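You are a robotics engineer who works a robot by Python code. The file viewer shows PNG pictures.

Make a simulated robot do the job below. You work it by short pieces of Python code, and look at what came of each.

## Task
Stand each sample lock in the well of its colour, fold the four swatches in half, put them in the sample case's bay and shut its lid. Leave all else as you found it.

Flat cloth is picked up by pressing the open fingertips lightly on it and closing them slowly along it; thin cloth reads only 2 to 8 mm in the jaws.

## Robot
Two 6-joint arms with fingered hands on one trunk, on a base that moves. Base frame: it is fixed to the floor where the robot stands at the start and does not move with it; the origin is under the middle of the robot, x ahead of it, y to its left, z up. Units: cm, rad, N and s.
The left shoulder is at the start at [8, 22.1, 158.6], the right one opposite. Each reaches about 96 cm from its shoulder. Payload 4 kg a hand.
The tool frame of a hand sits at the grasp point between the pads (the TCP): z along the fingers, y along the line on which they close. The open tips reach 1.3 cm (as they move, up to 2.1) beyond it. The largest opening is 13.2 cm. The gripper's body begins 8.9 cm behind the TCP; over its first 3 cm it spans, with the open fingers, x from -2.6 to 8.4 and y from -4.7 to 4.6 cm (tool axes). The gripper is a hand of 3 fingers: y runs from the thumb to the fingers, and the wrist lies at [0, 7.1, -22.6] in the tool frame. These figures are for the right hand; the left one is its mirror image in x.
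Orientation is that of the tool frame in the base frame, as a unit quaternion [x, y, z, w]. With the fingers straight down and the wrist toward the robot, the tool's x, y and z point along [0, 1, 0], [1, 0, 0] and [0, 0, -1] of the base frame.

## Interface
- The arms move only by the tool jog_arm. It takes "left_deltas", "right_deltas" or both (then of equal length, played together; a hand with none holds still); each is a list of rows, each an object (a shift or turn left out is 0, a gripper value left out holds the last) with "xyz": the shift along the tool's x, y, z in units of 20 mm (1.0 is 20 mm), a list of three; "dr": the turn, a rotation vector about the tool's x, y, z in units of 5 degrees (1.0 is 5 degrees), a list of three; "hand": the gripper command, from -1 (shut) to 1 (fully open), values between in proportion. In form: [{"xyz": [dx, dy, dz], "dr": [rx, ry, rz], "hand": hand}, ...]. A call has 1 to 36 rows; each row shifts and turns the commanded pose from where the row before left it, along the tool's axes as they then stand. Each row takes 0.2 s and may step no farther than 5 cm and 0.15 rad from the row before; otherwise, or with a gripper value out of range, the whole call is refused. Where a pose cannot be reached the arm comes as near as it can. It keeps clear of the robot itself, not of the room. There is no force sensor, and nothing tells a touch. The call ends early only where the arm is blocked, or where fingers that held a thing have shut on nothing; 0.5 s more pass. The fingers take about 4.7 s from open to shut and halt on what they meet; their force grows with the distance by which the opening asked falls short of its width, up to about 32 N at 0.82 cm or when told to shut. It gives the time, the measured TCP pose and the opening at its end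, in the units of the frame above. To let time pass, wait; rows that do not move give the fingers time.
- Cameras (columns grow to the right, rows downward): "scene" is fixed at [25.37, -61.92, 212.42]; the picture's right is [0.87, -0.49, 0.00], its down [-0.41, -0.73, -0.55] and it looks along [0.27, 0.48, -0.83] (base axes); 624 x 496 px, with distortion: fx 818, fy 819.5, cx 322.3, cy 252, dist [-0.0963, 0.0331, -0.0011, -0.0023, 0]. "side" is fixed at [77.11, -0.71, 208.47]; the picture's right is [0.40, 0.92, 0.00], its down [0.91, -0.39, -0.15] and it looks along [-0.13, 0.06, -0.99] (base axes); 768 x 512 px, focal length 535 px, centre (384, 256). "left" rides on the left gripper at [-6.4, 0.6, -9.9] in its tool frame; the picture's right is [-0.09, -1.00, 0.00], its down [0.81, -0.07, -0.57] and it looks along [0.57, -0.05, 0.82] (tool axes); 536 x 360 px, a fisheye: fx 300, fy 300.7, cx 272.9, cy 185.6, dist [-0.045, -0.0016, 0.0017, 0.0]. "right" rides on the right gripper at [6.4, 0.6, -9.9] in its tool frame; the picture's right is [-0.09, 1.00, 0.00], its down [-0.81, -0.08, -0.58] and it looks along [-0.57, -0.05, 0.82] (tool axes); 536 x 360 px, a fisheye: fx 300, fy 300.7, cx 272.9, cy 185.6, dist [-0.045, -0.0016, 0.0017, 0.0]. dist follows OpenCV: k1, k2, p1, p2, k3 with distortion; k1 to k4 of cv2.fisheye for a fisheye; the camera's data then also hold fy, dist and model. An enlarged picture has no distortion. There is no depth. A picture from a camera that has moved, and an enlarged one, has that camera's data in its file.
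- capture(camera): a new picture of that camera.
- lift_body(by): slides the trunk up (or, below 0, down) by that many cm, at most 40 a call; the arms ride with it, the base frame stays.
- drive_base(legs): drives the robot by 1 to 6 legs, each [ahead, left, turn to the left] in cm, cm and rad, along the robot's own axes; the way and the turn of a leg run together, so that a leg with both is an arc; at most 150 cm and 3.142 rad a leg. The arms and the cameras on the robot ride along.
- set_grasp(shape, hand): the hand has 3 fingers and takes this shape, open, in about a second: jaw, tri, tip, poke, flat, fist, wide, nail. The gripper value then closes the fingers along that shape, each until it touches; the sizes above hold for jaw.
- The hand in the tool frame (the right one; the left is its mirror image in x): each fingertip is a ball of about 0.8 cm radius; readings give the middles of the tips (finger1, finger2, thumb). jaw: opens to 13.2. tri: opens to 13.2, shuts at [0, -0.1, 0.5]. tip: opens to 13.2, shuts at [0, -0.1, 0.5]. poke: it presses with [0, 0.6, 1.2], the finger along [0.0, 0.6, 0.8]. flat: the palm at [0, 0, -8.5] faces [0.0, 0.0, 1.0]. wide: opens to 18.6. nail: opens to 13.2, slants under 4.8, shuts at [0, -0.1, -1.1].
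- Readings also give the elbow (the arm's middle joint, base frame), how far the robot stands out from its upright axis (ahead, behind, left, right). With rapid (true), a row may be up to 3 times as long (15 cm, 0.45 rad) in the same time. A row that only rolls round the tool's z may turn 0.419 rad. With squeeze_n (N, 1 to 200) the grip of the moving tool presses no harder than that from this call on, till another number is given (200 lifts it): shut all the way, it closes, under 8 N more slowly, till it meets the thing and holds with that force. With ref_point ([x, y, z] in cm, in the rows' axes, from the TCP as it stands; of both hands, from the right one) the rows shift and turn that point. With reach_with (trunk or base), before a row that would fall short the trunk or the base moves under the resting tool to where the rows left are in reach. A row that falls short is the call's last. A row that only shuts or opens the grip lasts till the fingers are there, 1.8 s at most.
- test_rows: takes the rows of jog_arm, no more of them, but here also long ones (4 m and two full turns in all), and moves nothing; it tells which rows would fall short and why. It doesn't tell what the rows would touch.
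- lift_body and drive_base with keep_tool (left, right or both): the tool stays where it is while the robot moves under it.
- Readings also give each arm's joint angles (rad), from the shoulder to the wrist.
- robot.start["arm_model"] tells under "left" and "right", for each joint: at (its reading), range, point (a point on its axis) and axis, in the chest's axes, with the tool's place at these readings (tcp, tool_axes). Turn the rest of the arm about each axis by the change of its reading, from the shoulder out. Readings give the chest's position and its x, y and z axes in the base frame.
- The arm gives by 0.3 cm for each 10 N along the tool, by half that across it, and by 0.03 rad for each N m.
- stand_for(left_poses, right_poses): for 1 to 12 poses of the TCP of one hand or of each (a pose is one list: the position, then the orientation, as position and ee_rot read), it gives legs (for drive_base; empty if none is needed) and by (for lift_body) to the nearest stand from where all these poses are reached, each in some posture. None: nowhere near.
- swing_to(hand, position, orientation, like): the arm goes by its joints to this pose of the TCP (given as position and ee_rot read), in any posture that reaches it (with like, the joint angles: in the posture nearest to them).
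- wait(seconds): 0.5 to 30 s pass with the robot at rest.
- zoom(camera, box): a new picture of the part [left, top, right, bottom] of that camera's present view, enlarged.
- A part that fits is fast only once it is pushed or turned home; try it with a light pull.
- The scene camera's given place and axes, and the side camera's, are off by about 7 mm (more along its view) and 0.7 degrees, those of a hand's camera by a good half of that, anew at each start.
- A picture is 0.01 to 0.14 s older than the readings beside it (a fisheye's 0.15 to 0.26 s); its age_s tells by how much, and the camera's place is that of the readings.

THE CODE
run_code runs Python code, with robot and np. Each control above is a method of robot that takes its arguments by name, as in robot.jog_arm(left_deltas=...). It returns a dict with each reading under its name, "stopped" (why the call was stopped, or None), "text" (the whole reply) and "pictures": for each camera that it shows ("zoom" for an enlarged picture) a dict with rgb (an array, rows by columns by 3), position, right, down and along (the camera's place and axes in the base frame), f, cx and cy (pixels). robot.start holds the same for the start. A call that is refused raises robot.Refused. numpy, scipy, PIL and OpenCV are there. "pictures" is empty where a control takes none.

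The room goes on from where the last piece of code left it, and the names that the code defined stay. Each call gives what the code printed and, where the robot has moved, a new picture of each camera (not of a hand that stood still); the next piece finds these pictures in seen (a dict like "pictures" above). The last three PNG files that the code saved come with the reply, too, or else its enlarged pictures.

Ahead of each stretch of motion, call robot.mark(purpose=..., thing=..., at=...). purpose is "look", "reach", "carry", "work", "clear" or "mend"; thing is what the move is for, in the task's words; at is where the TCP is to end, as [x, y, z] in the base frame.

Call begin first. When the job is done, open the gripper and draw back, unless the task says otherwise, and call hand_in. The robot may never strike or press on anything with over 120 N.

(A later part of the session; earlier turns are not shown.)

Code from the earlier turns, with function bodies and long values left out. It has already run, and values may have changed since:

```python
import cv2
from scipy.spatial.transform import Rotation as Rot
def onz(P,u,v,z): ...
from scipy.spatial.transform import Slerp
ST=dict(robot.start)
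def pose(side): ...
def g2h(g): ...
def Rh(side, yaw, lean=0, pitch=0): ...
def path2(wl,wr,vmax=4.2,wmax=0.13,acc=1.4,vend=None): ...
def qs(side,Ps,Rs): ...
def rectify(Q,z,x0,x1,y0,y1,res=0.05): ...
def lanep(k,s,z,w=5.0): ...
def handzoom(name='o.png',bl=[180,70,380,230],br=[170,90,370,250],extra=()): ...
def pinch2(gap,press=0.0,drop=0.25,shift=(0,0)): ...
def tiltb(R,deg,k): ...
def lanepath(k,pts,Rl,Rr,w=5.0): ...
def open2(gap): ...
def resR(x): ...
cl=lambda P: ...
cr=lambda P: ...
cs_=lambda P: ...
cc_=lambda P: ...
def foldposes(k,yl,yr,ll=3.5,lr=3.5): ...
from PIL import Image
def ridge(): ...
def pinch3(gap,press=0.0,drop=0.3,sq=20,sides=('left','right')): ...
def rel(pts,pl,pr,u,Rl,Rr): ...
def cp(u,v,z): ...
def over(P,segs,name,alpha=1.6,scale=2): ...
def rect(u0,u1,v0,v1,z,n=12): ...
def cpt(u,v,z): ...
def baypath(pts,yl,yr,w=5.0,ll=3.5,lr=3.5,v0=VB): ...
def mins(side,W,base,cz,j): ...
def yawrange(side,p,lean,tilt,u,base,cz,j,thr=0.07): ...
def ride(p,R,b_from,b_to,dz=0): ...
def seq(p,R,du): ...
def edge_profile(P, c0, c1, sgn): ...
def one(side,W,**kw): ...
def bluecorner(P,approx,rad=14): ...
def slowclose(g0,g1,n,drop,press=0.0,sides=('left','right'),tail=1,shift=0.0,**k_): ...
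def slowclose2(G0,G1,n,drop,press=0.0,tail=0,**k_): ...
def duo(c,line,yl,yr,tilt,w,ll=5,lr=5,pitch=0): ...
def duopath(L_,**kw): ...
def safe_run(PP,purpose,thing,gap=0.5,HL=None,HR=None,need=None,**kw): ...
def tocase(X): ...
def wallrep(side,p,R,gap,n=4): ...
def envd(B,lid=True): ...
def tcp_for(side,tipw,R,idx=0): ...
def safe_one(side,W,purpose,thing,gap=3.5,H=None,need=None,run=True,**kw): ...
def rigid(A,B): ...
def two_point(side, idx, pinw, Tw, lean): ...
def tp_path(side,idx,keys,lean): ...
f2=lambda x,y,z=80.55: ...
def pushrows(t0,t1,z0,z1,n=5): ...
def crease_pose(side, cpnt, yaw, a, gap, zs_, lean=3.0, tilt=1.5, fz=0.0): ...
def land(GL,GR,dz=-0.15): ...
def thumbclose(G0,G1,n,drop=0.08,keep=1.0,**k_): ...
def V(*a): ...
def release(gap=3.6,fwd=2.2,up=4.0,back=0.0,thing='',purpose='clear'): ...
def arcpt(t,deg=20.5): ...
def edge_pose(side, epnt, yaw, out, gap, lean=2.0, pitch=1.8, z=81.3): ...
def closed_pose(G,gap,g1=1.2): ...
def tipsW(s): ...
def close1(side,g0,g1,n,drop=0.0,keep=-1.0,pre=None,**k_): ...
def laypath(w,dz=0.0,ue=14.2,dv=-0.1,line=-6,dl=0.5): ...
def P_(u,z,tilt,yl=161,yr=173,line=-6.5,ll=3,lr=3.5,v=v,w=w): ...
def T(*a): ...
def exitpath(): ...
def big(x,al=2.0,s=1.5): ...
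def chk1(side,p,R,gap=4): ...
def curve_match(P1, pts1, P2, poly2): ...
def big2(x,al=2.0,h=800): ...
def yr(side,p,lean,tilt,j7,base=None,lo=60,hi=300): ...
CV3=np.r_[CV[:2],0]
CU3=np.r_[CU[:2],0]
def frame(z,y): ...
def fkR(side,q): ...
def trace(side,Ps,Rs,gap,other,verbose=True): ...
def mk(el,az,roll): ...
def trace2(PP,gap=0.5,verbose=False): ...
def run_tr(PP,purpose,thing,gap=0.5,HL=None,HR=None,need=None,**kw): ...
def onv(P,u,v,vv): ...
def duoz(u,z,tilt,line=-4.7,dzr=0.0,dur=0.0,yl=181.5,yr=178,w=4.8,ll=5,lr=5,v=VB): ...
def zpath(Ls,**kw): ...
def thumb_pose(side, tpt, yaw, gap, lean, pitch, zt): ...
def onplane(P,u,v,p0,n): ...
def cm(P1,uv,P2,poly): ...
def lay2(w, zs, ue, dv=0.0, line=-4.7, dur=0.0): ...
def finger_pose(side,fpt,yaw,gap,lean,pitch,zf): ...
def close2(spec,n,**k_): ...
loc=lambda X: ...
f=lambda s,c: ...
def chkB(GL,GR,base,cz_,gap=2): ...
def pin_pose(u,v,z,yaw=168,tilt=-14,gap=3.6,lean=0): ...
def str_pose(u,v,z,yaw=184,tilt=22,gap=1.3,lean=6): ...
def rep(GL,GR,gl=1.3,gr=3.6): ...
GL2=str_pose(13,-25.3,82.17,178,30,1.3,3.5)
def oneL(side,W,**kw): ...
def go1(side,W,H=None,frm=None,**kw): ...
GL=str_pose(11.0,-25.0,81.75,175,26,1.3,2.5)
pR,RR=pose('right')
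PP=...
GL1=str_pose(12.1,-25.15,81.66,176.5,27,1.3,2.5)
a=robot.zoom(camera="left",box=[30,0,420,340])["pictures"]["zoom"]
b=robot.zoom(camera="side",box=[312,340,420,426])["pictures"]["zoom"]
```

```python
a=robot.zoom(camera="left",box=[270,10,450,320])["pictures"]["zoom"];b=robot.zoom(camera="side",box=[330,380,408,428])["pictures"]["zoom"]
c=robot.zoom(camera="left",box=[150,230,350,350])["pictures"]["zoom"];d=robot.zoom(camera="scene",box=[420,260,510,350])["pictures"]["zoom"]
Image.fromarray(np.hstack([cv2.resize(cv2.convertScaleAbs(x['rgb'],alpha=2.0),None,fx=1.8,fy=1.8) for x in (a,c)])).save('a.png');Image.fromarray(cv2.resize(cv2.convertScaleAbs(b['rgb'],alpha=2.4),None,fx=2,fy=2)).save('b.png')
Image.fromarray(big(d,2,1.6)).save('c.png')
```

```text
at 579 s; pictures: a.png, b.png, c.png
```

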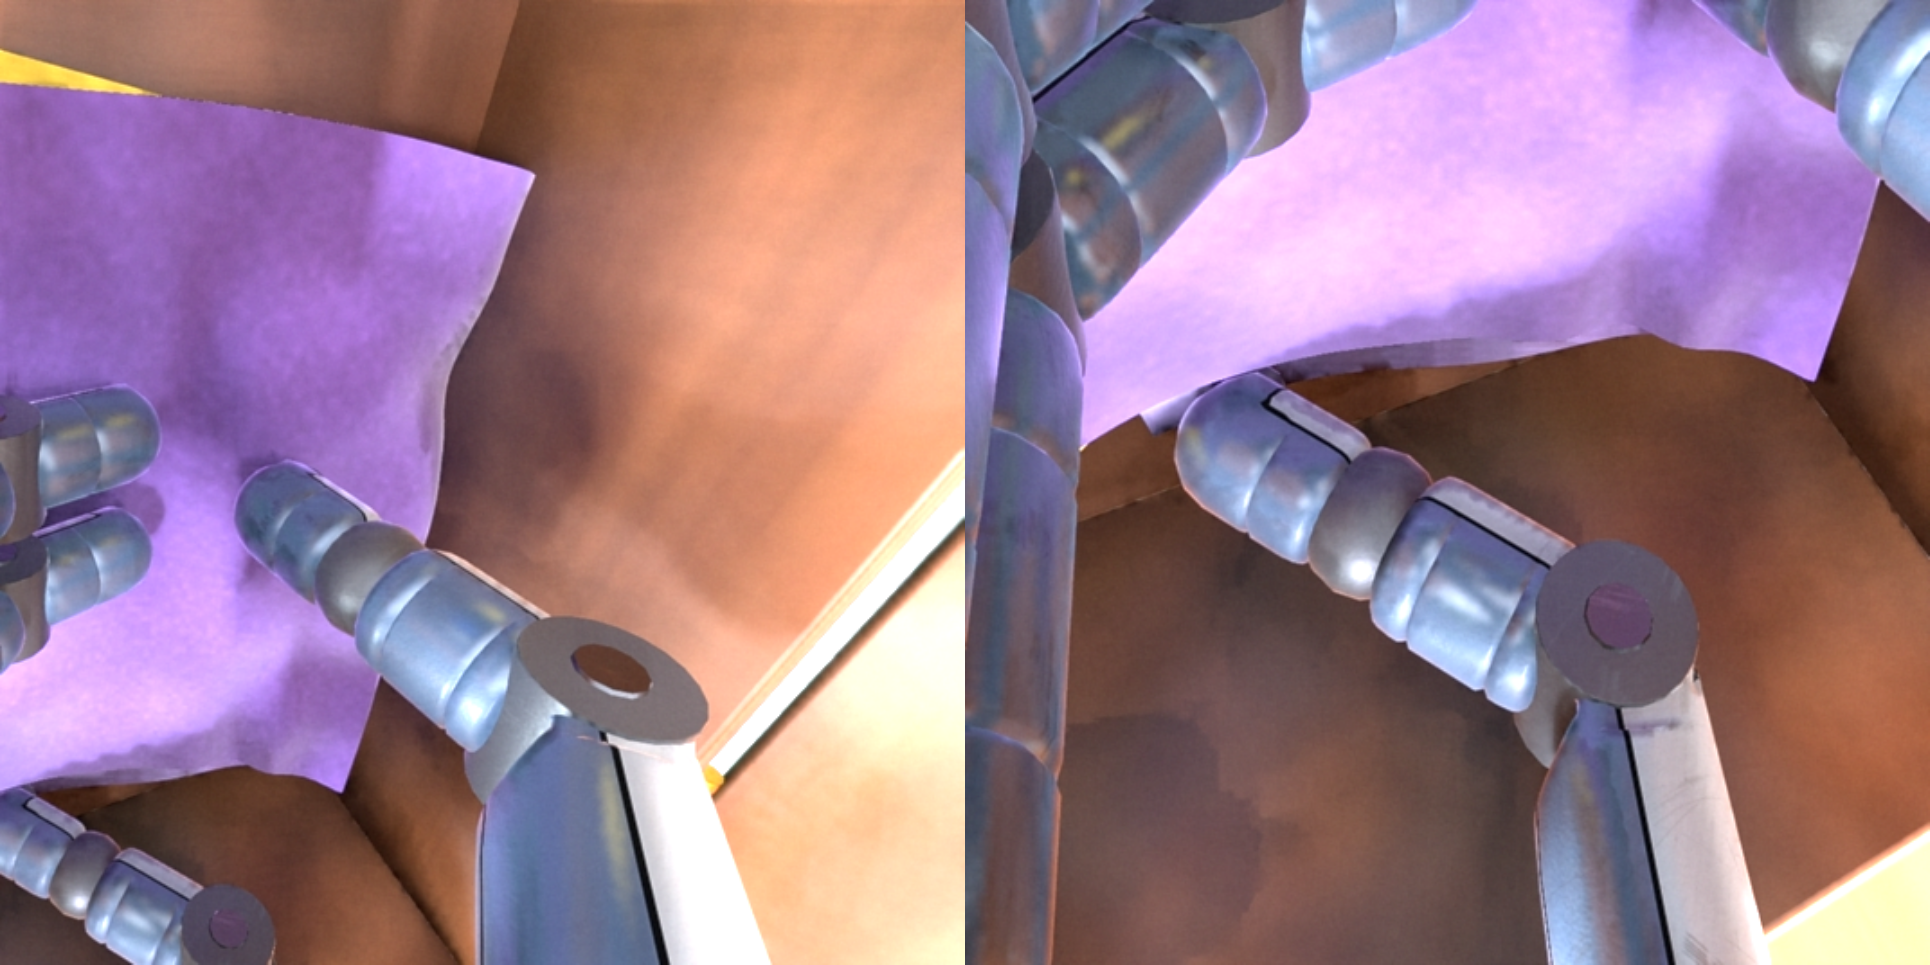

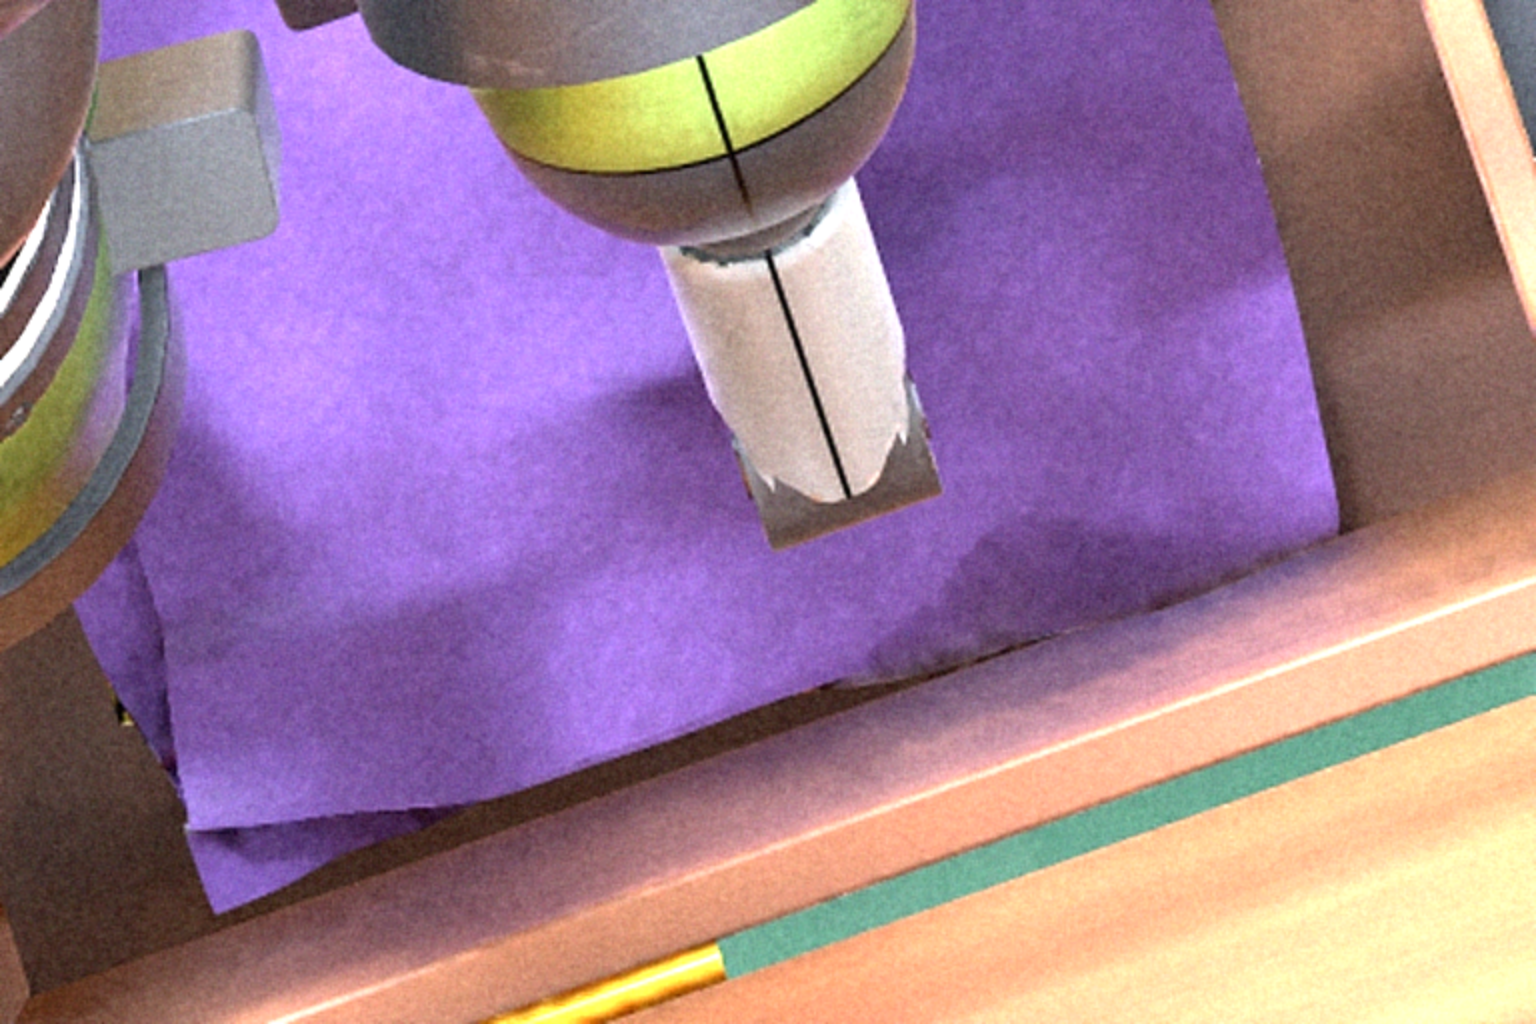

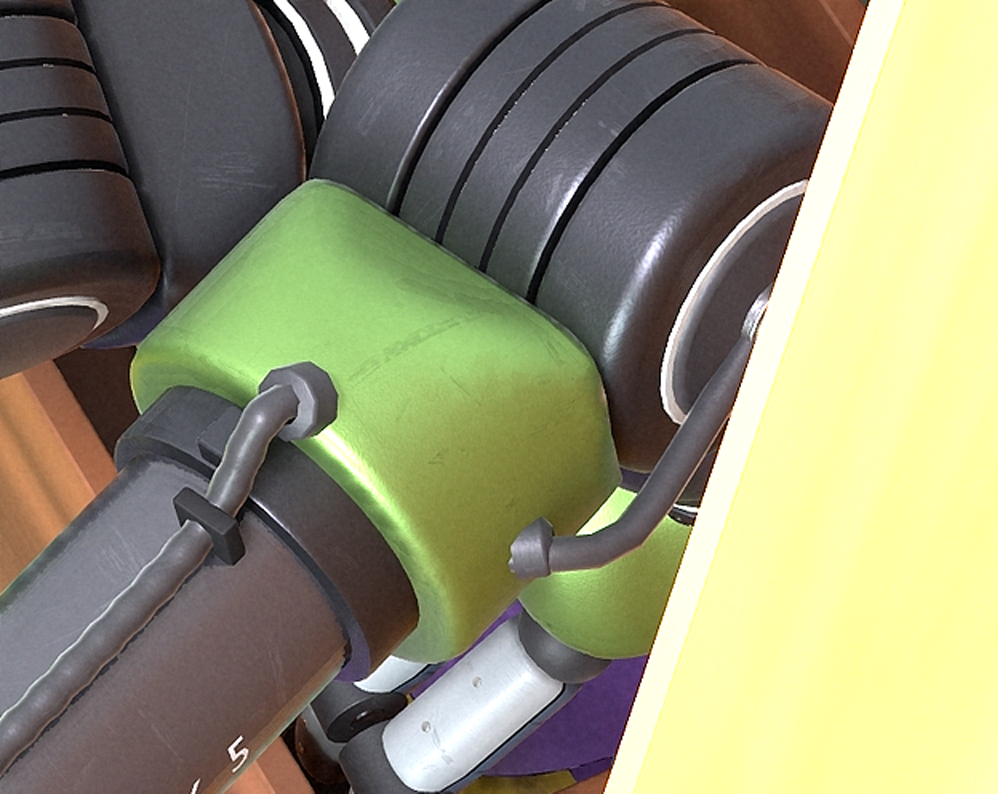

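```python
pL,RL=pose('left');pR,RR=pose('right')
PP=path2([(pL-1.15*CU3+0.75*CV3+[0,0,-0.08],RL)],[(pR+0.75*CV3+[0,0,-0.1],RR)],acc=0.3,vend=0.3,vmax=0.45)
r=run_tr(PP,'mend','purple swatch',3.0,need=dict(env=0.1,arms=0.2))
print([tocase(t) for t in tipsW('left')],[tocase(t) for t in tipsW('right')])
a=robot.zoom(camera="left",box=[30,0,420,340])["pictures"]["zoom"];b=robot.zoom(camera="side",box=[312,340,420,426])["pictures"]["zoom"]
c=robot.zoom(camera="left",box=[150,230,350,350])["pictures"]["zoom"]
Image.fromarray(np.hstack([big(a,2.0,1.5),big(b,2,1.5)])).save('a.png');Image.fromarray(big(c,2.0,2)).save('b.png')
```

```text
{'mL': 0.17, 'mR': 0.1, 'arms': 0.64, 'env': 0.53, 'dmax': 10.49, 'n': 5.0}
left [86.   -7.17 82.76] err [ 0.01 -0.   -0.01] ang 0.004 gap 1.34 [[-1.2, 1.44, 0.5], [1.18, 1.42, 0.55], [0.05, -1.51, 0.41]]
right [ 80.37 -15.51  82.61] err [ 0.09 -0.23  0.09] ang 0.005 gap 4.16 [[1.22, 2.9, 0.47], [-1.18, 2.9, 0.5], [0.02, -2.98, 0.42]]
rows 5 t 580.8 stopped None
[array([ 10.94, -23.2 ,  81.61]), array([ 10.96, -25.57,  81.68]), array([ 13.51, -24.4 ,  83.08])] [array([  4.03, -34.08,  82.74]), array([  4.23, -31.69,  82.66]), array([  9.88, -33.42,  81.61])]
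at 581 s; pictures: scene, right, left, side, a.png, b.png
```

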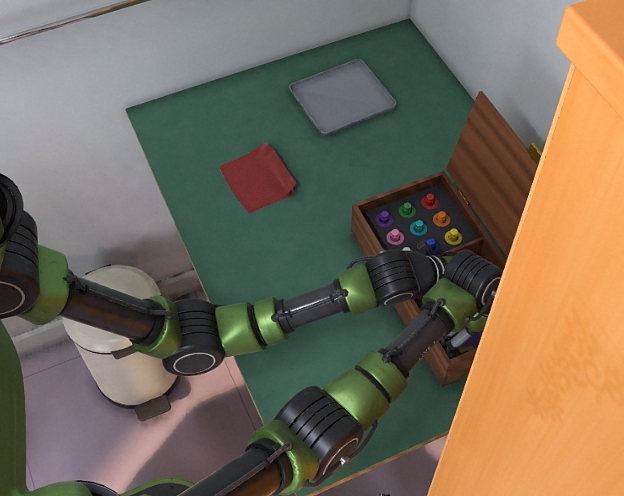

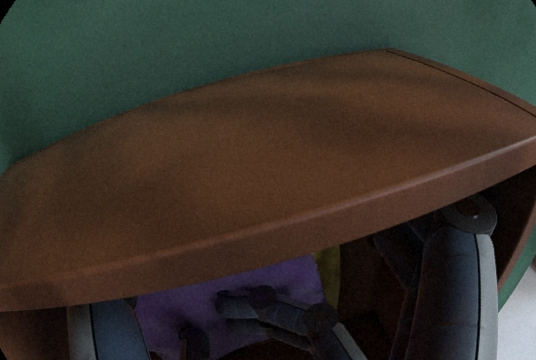

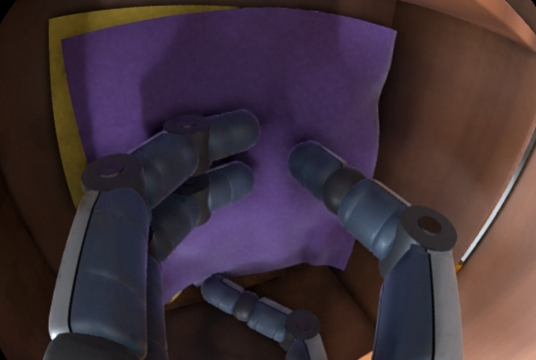

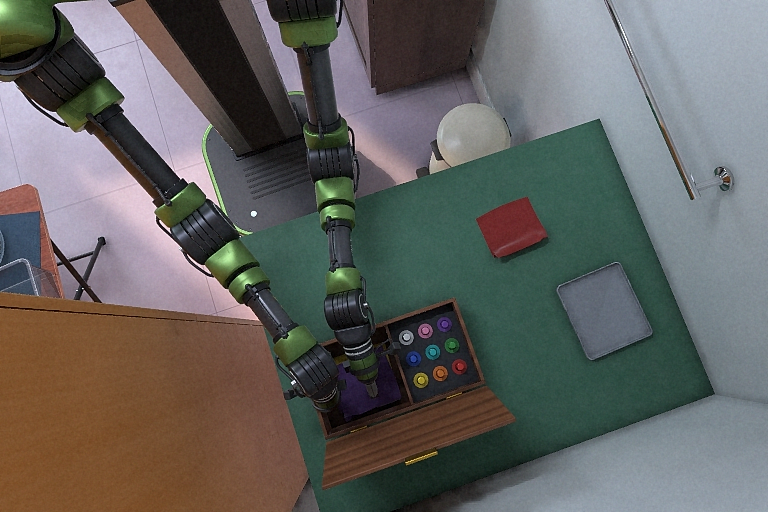

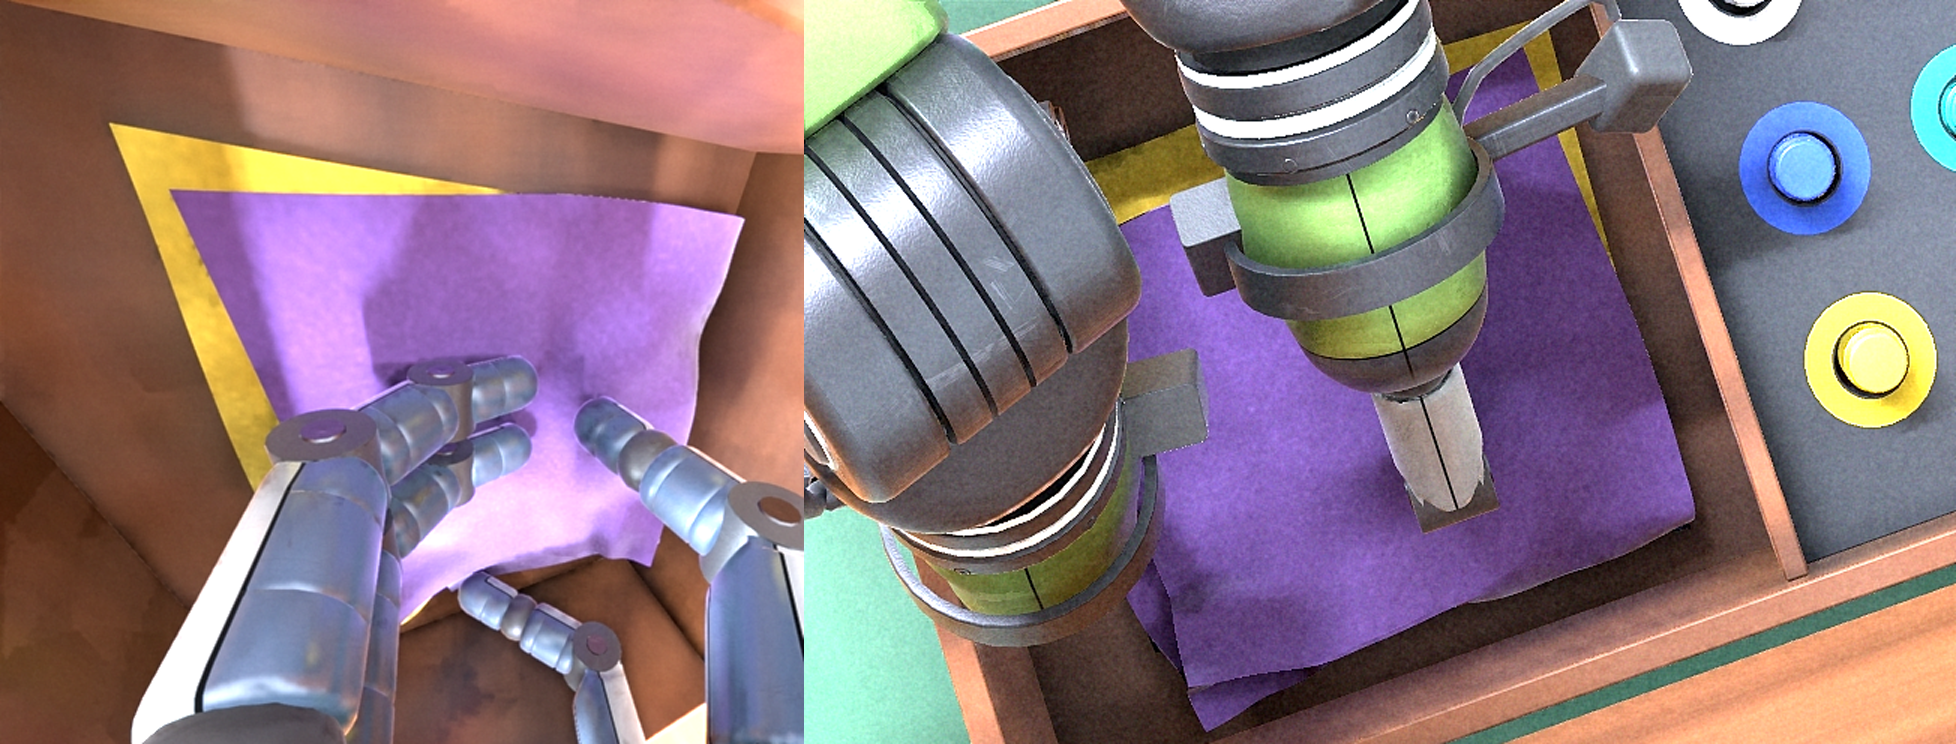

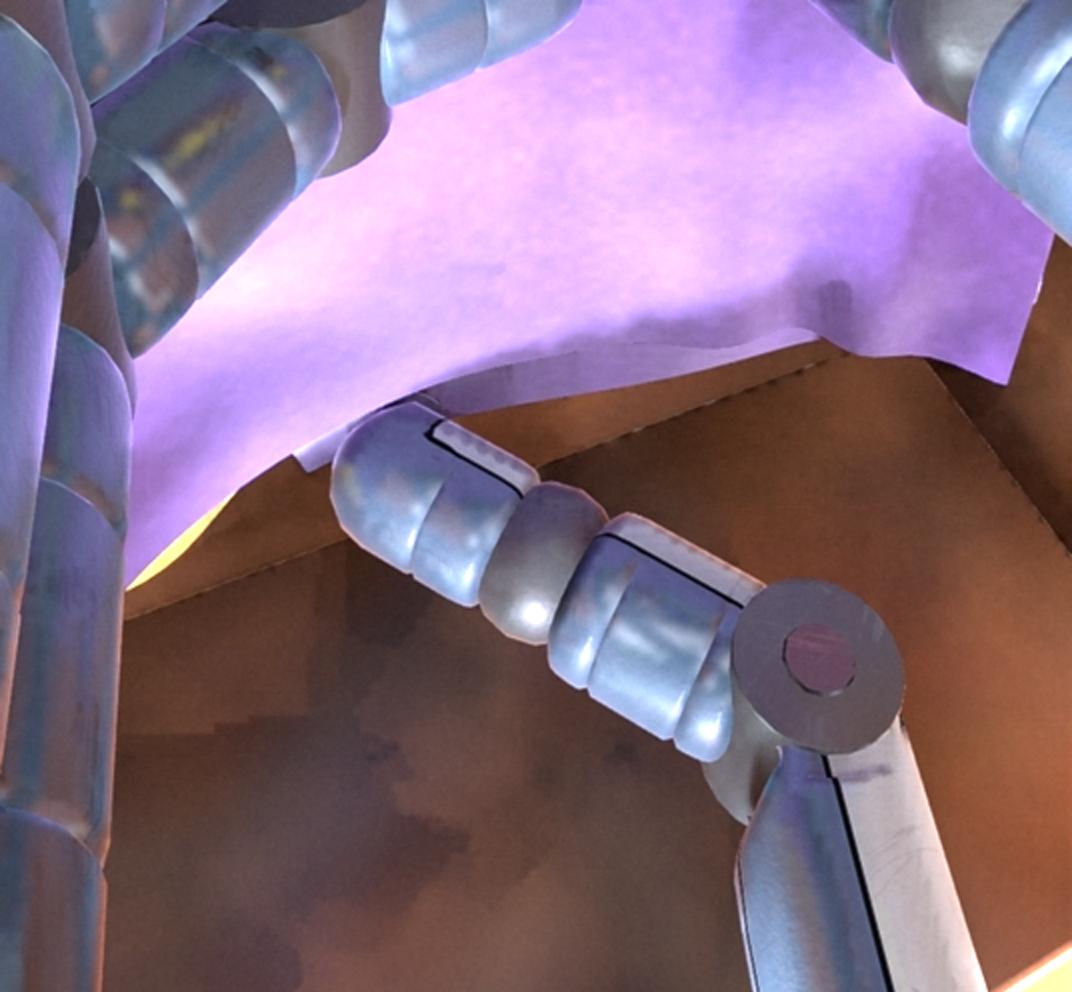

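```python
b2=robot.zoom(camera="side",box=[330,380,378,422])["pictures"]["zoom"];Image.fromarray(cv2.resize(cv2.convertScaleAbs(b2['rgb'],alpha=2.8),None,fx=1.8,fy=1.8)).save('b.png')
A=cs_(b);C_=cl(c)
for n,p,z in [('top edge',(1160,580),82.5),('top edge',(1172,630),83),('upper lobe',(1189,688),84),('bot edge',(1128,600),81.3),('bot edge',(1160,650),82),('lower lobe',(1208,731),82)]:
    print(n,tocase(onz(A,(p[0]-804)/1.5,p[1]/1.5,z)))
for n,p,z in [('top edge',(300,452),81.5),('top edge',(430,388),81.5),('top edge',(560,350),81.7),('bot corner',(308,472),81.0),('bot edge',(560,397),81.0),('bot edge',(700,365),81.2)]:
    print(n,tocase(onz(C_,p[0]/2,p[1]/2,z)),tocase(onz(C_,p[0]/2,p[1]/2,z+0.5)))
def spread_pose(fu,fv,z,yaw,gap,lean,pitch):
    R=Rh('right',yaw,lean,pitch);p=cpt(fu,fv,z)-R@np.array([1.22,gap/2+0.8,0.48])
    return (p,R),[tocase(p+R@np.array(t)) for t in ([1.22,gap/2+0.8,0.48],[-1.18,gap/2+0.8,0.5],[0,-gap/2-0.95,0.37])]
for yaw in (178,181,184):
    G,t=spread_pose(9.5,-33.3,81.55,yaw,3.6,7,2.5);print(yaw,t,rep(str_pose(10.5,-23,85,178,26,1.3,4),G,gr=3.6))
```

```text
top edge [ 14.75 -32.14  82.5 ]
top edge [ 15.98 -32.17  83.  ]
upper lobe [ 17.37 -32.1   84.  ]
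bot edge [ 15.08 -33.21  81.3 ]
bot edge [ 16.47 -32.73  82.  ]
lower lobe [ 18.78 -32.18  82.  ]
top edge [  8.7 -32.6  81.5] [  8.61 -31.84  82.  ]
top edge [ 10.33 -32.19  81.5 ] [ 10.16 -31.45  82.  ]
top edge [ 11.98 -32.01  81.7 ] [ 11.72 -31.26  82.2 ]
bot corner [  8.86 -33.86  81.  ] [  8.77 -33.07  81.5 ]
bot edge [ 12.42 -34.16  81.  ] [ 12.16 -33.36  81.5 ]
bot edge [ 14.6  -34.28  81.2 ] [ 14.22 -33.46  81.7 ]
178 [array([  9.5 , -33.3 ,  81.55]), array([  9.39, -30.92,  81.82]), array([ 14.78, -31.88,  82.04])] ([('left', 0.13, 'walls', 3.04), ('right', 0.17, 'walls', 0.65)], 4.34)
181 [array([  9.5 , -33.3 ,  81.55]), array([  9.26, -30.93,  81.82]), array([ 14.7 , -31.6 ,  82.04])] ([('left', 0.13, 'walls', 3.04), ('right', 0.15, 'walls', 0.57)], 4.26)
184 [array([  9.5 , -33.3 ,  81.55]), array([  9.14, -30.94,  81.82]), array([ 14.6 , -31.33,  82.04])] ([('left', 0.13, 'walls', 3.04), ('right', 0.08, 'walls', 0.49)], 4.14)
at 581 s; pictures: b.png
```

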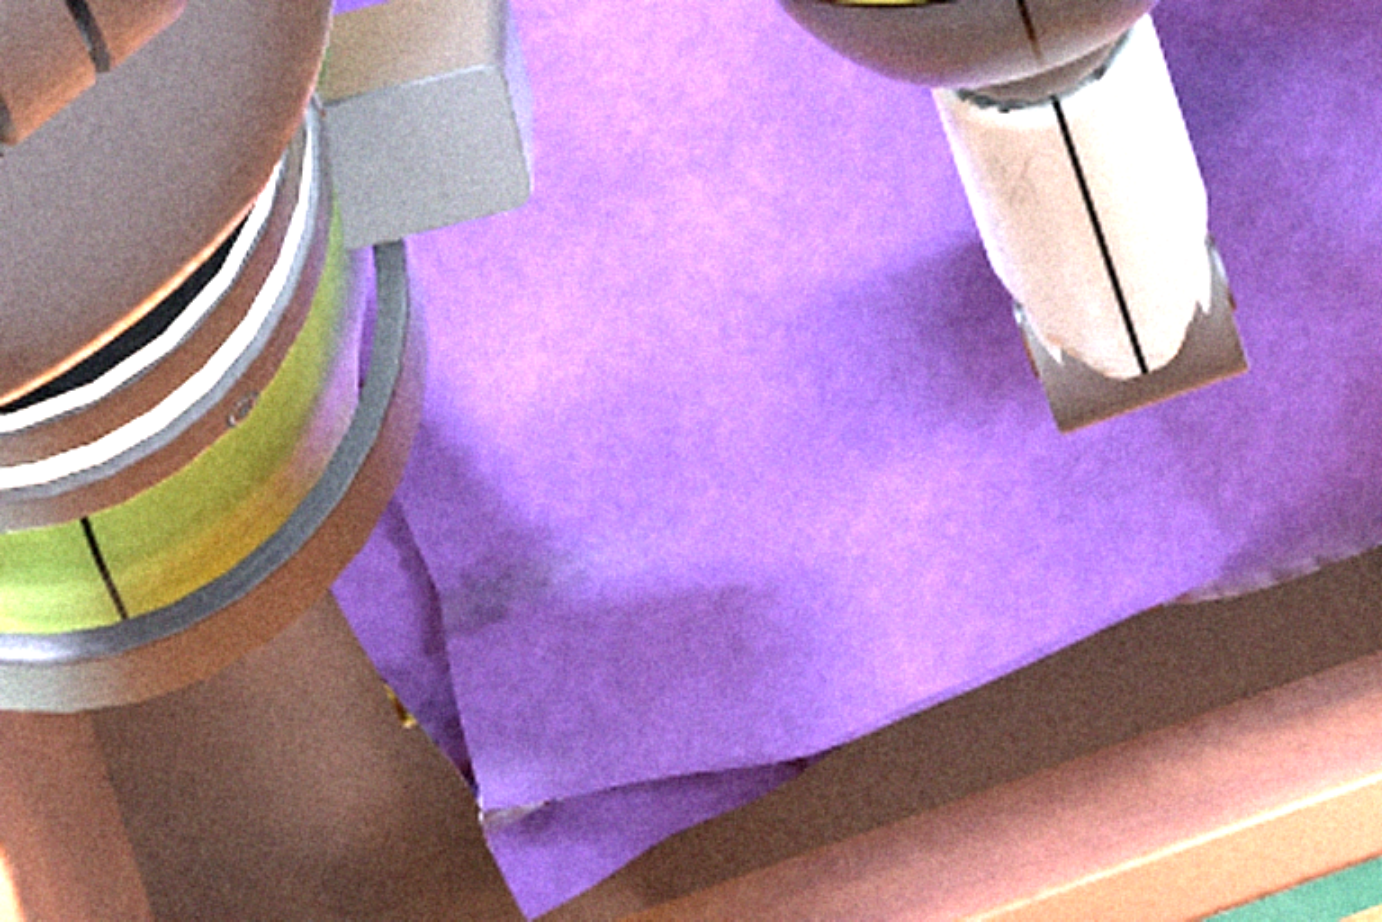

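```python
GS,t=spread_pose(9.7,-33.35,81.5,183,3.3,7,-1.6);print(t)
pL,RL=pose('left');pR,RR=pose('right')
mid=(pR+[0,0,2.4]+0.6*CU3+0.2*CV3,RR)
WR=[(pR+[0,0,1.2],RR),((mid[0]+GS[0]+[0,0,2.9])/2+[0,0,0.3],Slerp([0,1],Rot.from_matrix([RR,GS[1]]))(0.5).as_matrix()),(GS[0]+[0,0,2.6]-0.4*CU3,GS[1]),(GS[0]+[0,0,0.9],GS[1])]
WL=[(pL+[0,0,1.2],RL),str_pose(10.6,-24,84.3,177,24,1.3,3),str_pose(10.5,-23.5,85.5,178,22,1.3,3),str_pose(10.5,-23.5,85.6,178,22,1.3,3)]
PP=path2(WL,WR,acc=0.6,vend=0.4,vmax=1.4)
for i in range(len(PP[0][0])): print(tocase(PP[1][0][i]),rep((PP[0][0][i],PP[0][1][i]),(PP[1][0][i],PP[1][1][i]),1.3,3.6))
n=len(PP[0][0])
r=run_tr(PP,'mend','purple swatch',3.4,HR=[None,None]+[g2h(3.3)]*(n-2),need=dict(env=0.3,arms=0.6))
print([tocase(t) for t in tipsW('right')])
b=robot.zoom(camera="side",box=[312,340,420,426])["pictures"]["zoom"];c=robot.zoom(camera="left",box=[150,170,370,330])["pictures"]["zoom"]
Image.fromarray(np.hstack([big(c,2.0,1.5),big(b,2,1.5)])).save('a.png')
```

```text
[array([  9.7 , -33.35,  81.5 ]), array([  9.38, -30.99,  81.77]), array([ 14.54, -31.47,  81.62])]
[  7.06 -33.13  82.93] ([('left', 0.17, 'walls', 1.27), ('right', 0.11, 'walls', 0.98)], 1.48)
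[  7.06 -33.13  83.82] ([('left', 0.16, 'walls', 2.16), ('right', 0.13, 'walls', 1.01)], 1.48)
[  7.93 -32.91  84.73] ([('left', 0.15, 'walls', 2.91), ('right', 0.16, 'walls', 1.06)], 1.86)
[  9.16 -32.58  85.2 ] ([('left', 0.14, 'walls', 3.02), ('right', 0.14, 'walls', 1.21)], 2.3)
[ 10.46 -32.2   85.2 ] ([('left', 0.14, 'walls', 3.37), ('right', 0.13, 'walls', 1.16)], 2.89)
[ 11.57 -31.87  84.68] ([('left', 0.13, 'walls', 3.72), ('right', 0.09, 'walls', 0.7)], 3.3)
[ 11.91 -31.85  83.77] ([('left', 0.13, 'walls', 3.72), ('right', 0.09, 'walls', 0.52)], 3.37)
[ 11.98 -31.86  83.18] ([('left', 0.13, 'walls', 3.72), ('right', 0.08, 'walls', 0.45)], 3.45)
[ 11.98 -31.87  82.96] ([('left', 0.13, 'walls', 3.72), ('right', 0.08, 'walls', 0.45)], 3.49)
{'mL': 0.13, 'mR': 0.08, 'arms': 1.48, 'env': 0.48, 'dmax': 10.06, 'n': 9.0}
left [85.77 -6.16 86.44] err [ 0.05  0.03 -0.18] ang 0.001 gap 1.28 [[-1.2, 1.53, 0.57], [1.18, 1.42, 0.55], [0.05, -1.51, 0.41]]
right [ 85.29 -14.5   82.52] err [-0.09  0.16 -0.44] ang 0.016 gap 3.36 [[1.31, 2.45, 0.49], [-1.2, 2.47, 0.46], [0.05, -2.5, 0.43]]
rows 9 t 583.0 stopped None
[array([  9.59, -33.28,  81.97]), array([  9.26, -30.82,  82.32]), array([ 14.34, -31.38,  81.98])]
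at 583 s; pictures: scene, right, left, side, a.png
```

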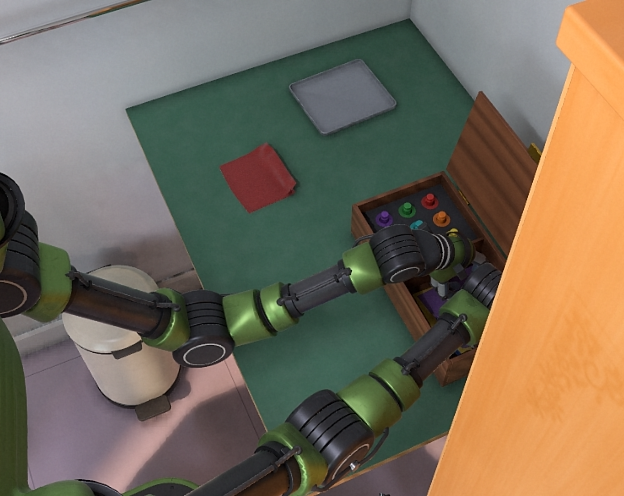

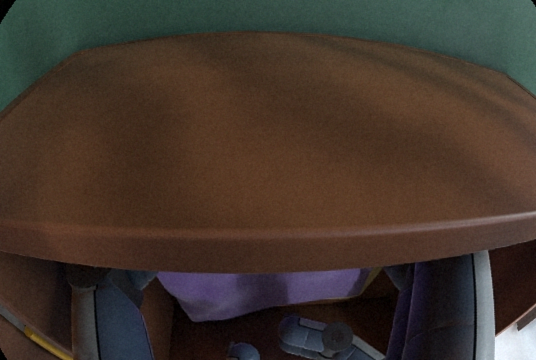

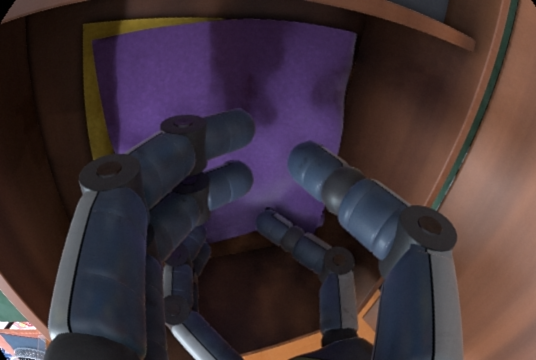

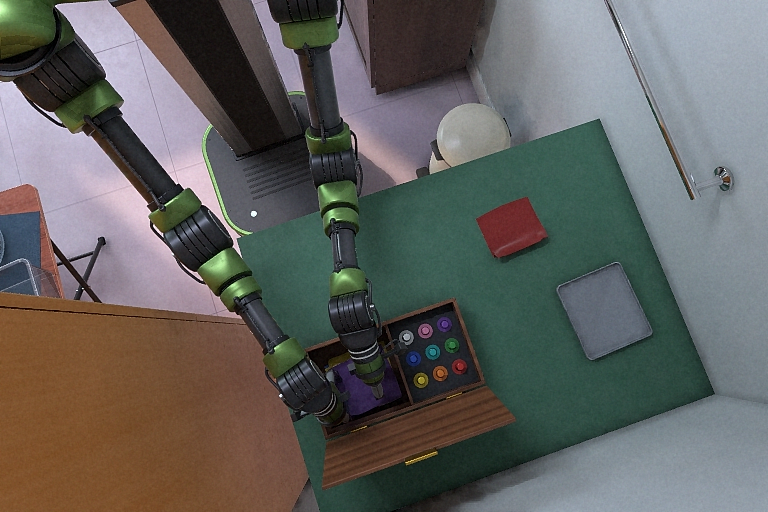

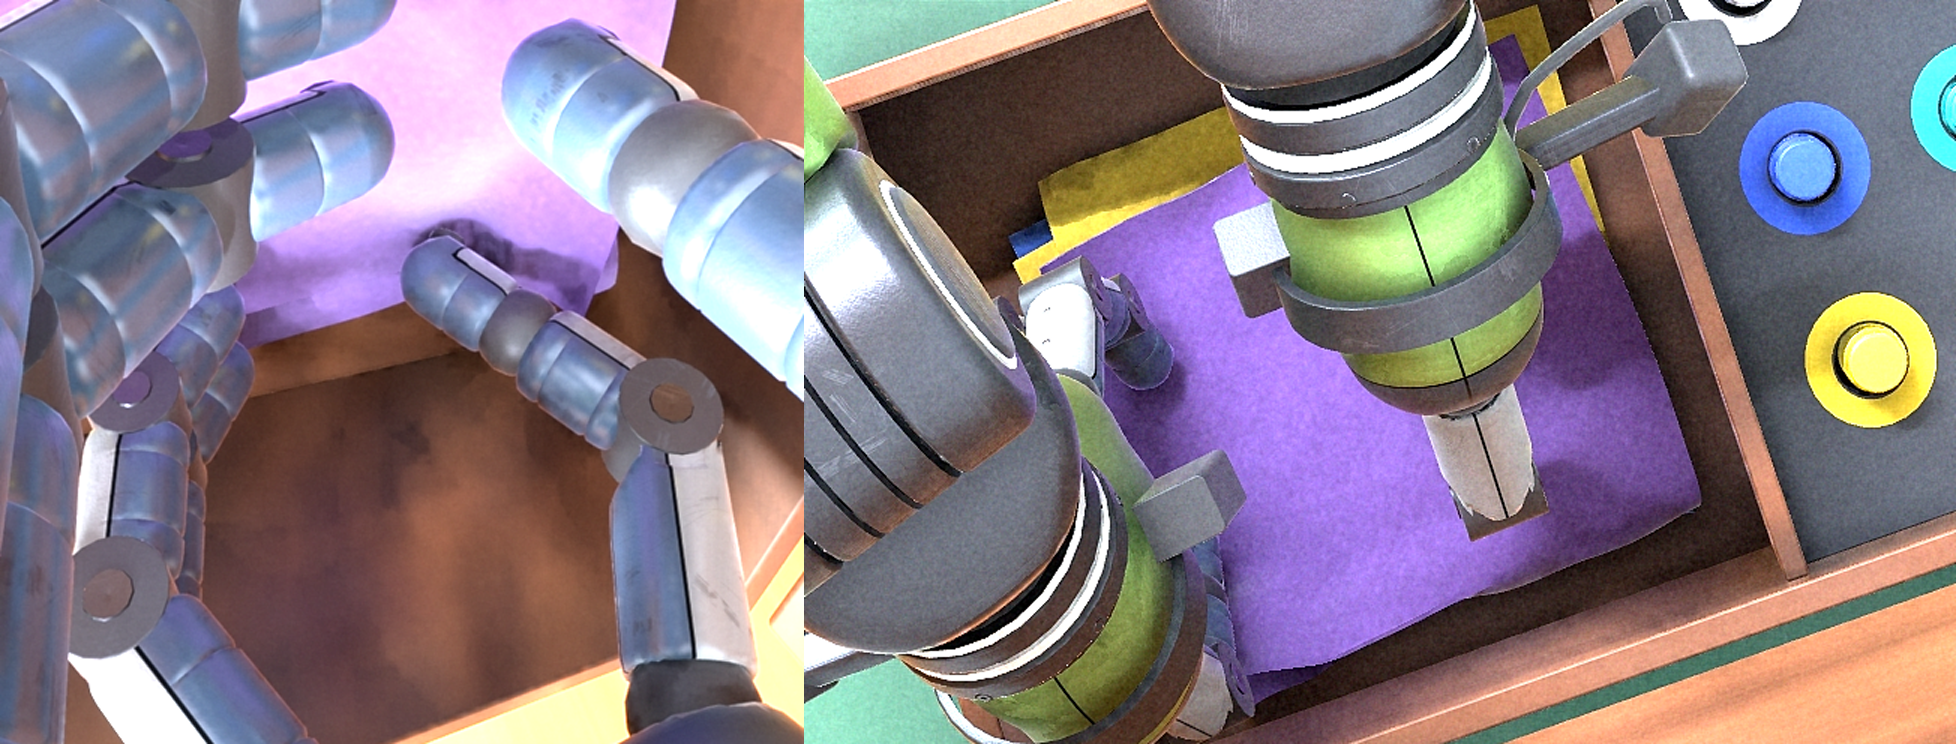

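```python
pR,RR=pose('right')
R1=RR@Rot.from_euler('x',0.7,degrees=True).as_matrix()
r=go1('right',[(pR+[0,0,-0.52]-0.08*CV3+0.05*CU3,R1)],acc=0.25,vend=0.2,vmax=0.35)
print([tocase(t) for t in tipsW('right')],ST['right_fingertips'])
b=robot.zoom(camera="side",box=[312,340,420,426])["pictures"]["zoom"];c=robot.zoom(camera="left",box=[150,170,370,330])["pictures"]["zoom"]
Image.fromarray(np.hstack([big(c,2.0,1.5),big(b,2,1.5)])).save('a.png')
```

```text
right [ 85.39 -14.56  82.29] err [0.06 0.02 0.29] ang 0.005 gap 3.26 rows 4 t 584.4 None
[array([  9.71, -33.33,  81.71]), array([  9.36, -30.87,  82.05]), array([ 14.35, -31.39,  81.87])] [[1.31, 2.45, 0.49], [-1.2, 2.47, 0.46], [-0.02, -2.41, 0.35]]
at 584 s; pictures: scene, side, a.png
```

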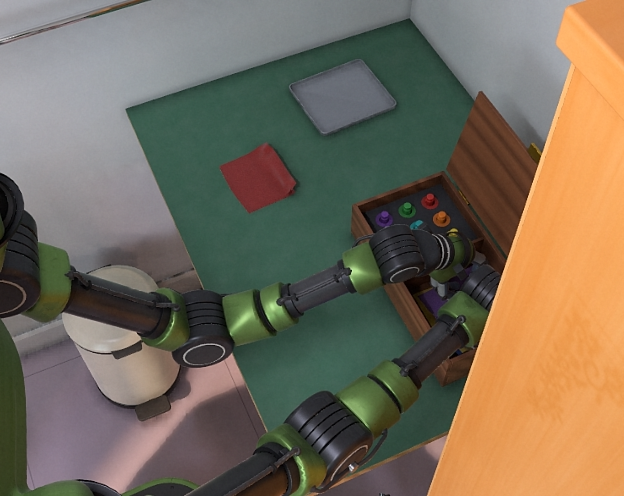

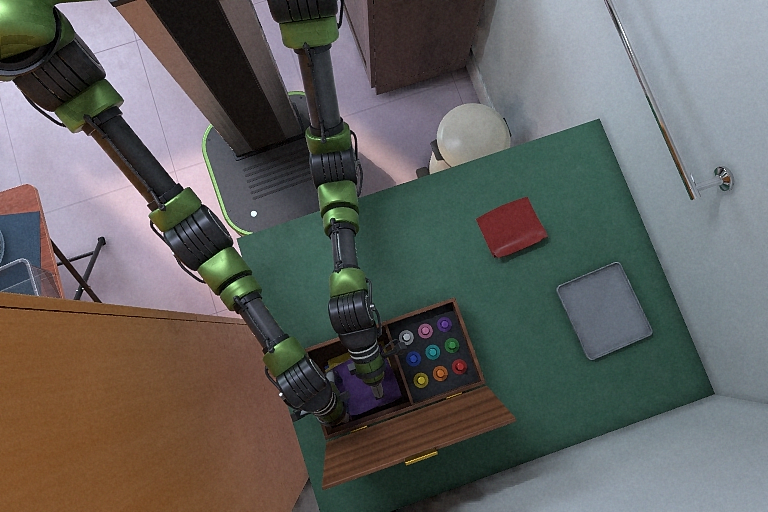

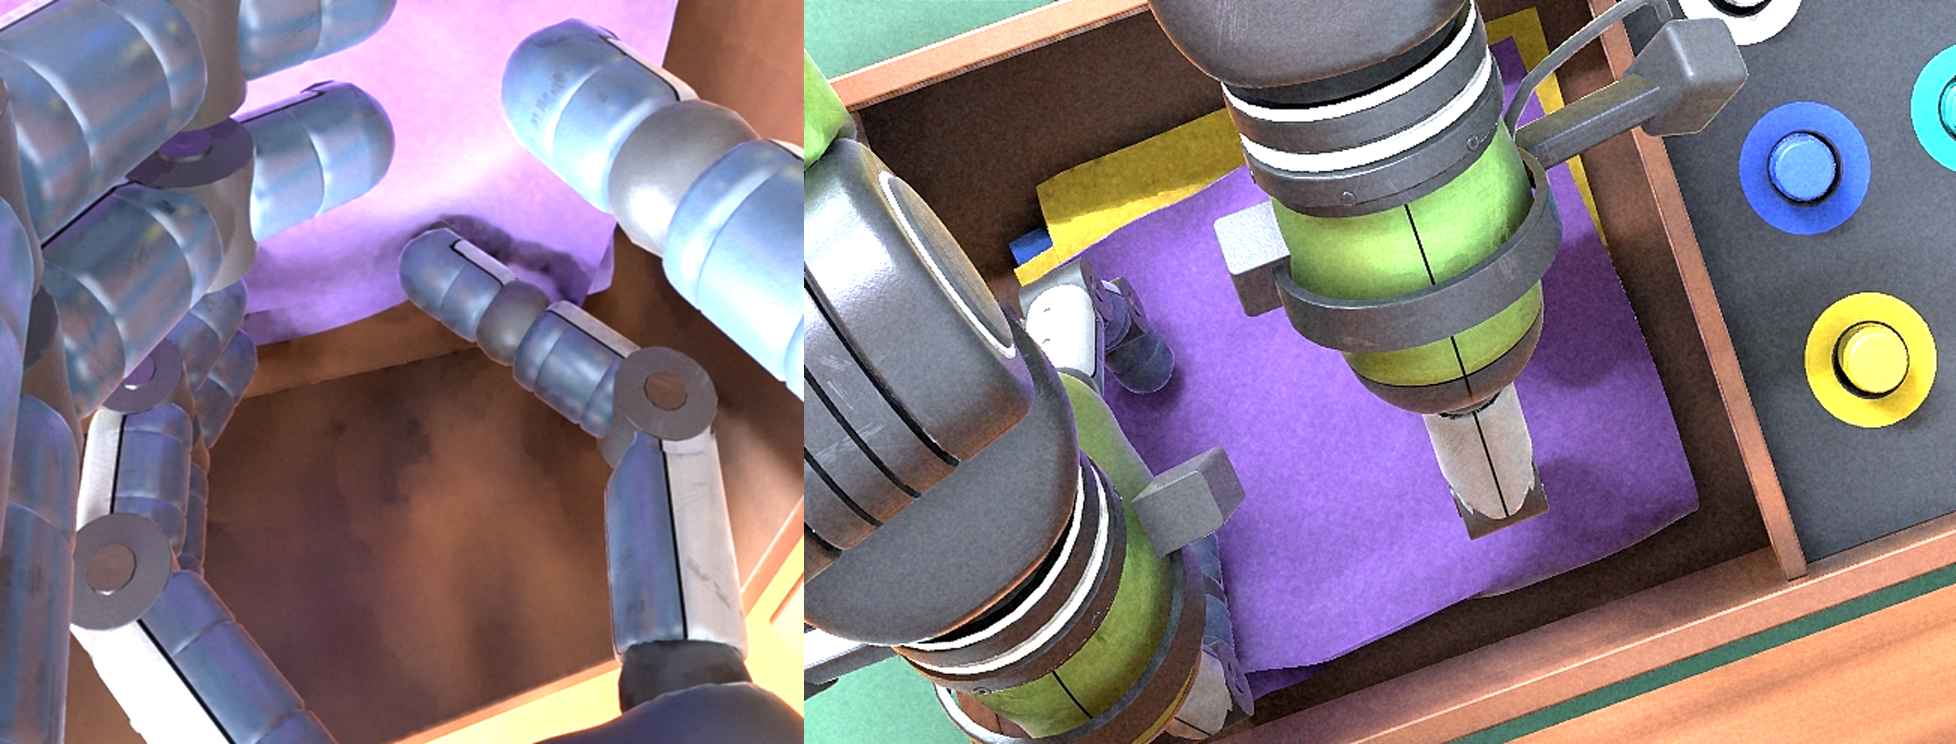

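```python
r=close1('right',3.3,4.5,4,keep=-1.0,pre=((0,0,0.02),1.9))
print([tocase(t) for t in tipsW('right')],ST['right_fingertips'])
b=robot.zoom(camera="side",box=[312,340,420,426])["pictures"]["zoom"];c=robot.zoom(camera="left",box=[150,170,370,330])["pictures"]["zoom"]
Image.fromarray(np.hstack([big(c,2.0,1.5),big(b,2,1.5)])).save('a.png')
```

```text
right [84.77, -14.68, 82.16] 4.24 [[1.19, 2.87, 0.54], [-1.26, 2.88, 0.49], [-0.01, -2.91, 0.34]] [[ 81.96 -15.92  81.46]
 [ 81.83 -13.5   81.82]
 [ 87.68 -14.49  81.84]] 586.2 None
[array([  8.68, -33.41,  81.46]), array([  8.35, -31.01,  81.82]), array([ 14.26, -31.51,  81.84])] [[1.19, 2.87, 0.54], [-1.26, 2.88, 0.49], [-0.01, -2.91, 0.34]]
at 586 s; pictures: scene, right, side, a.png
```

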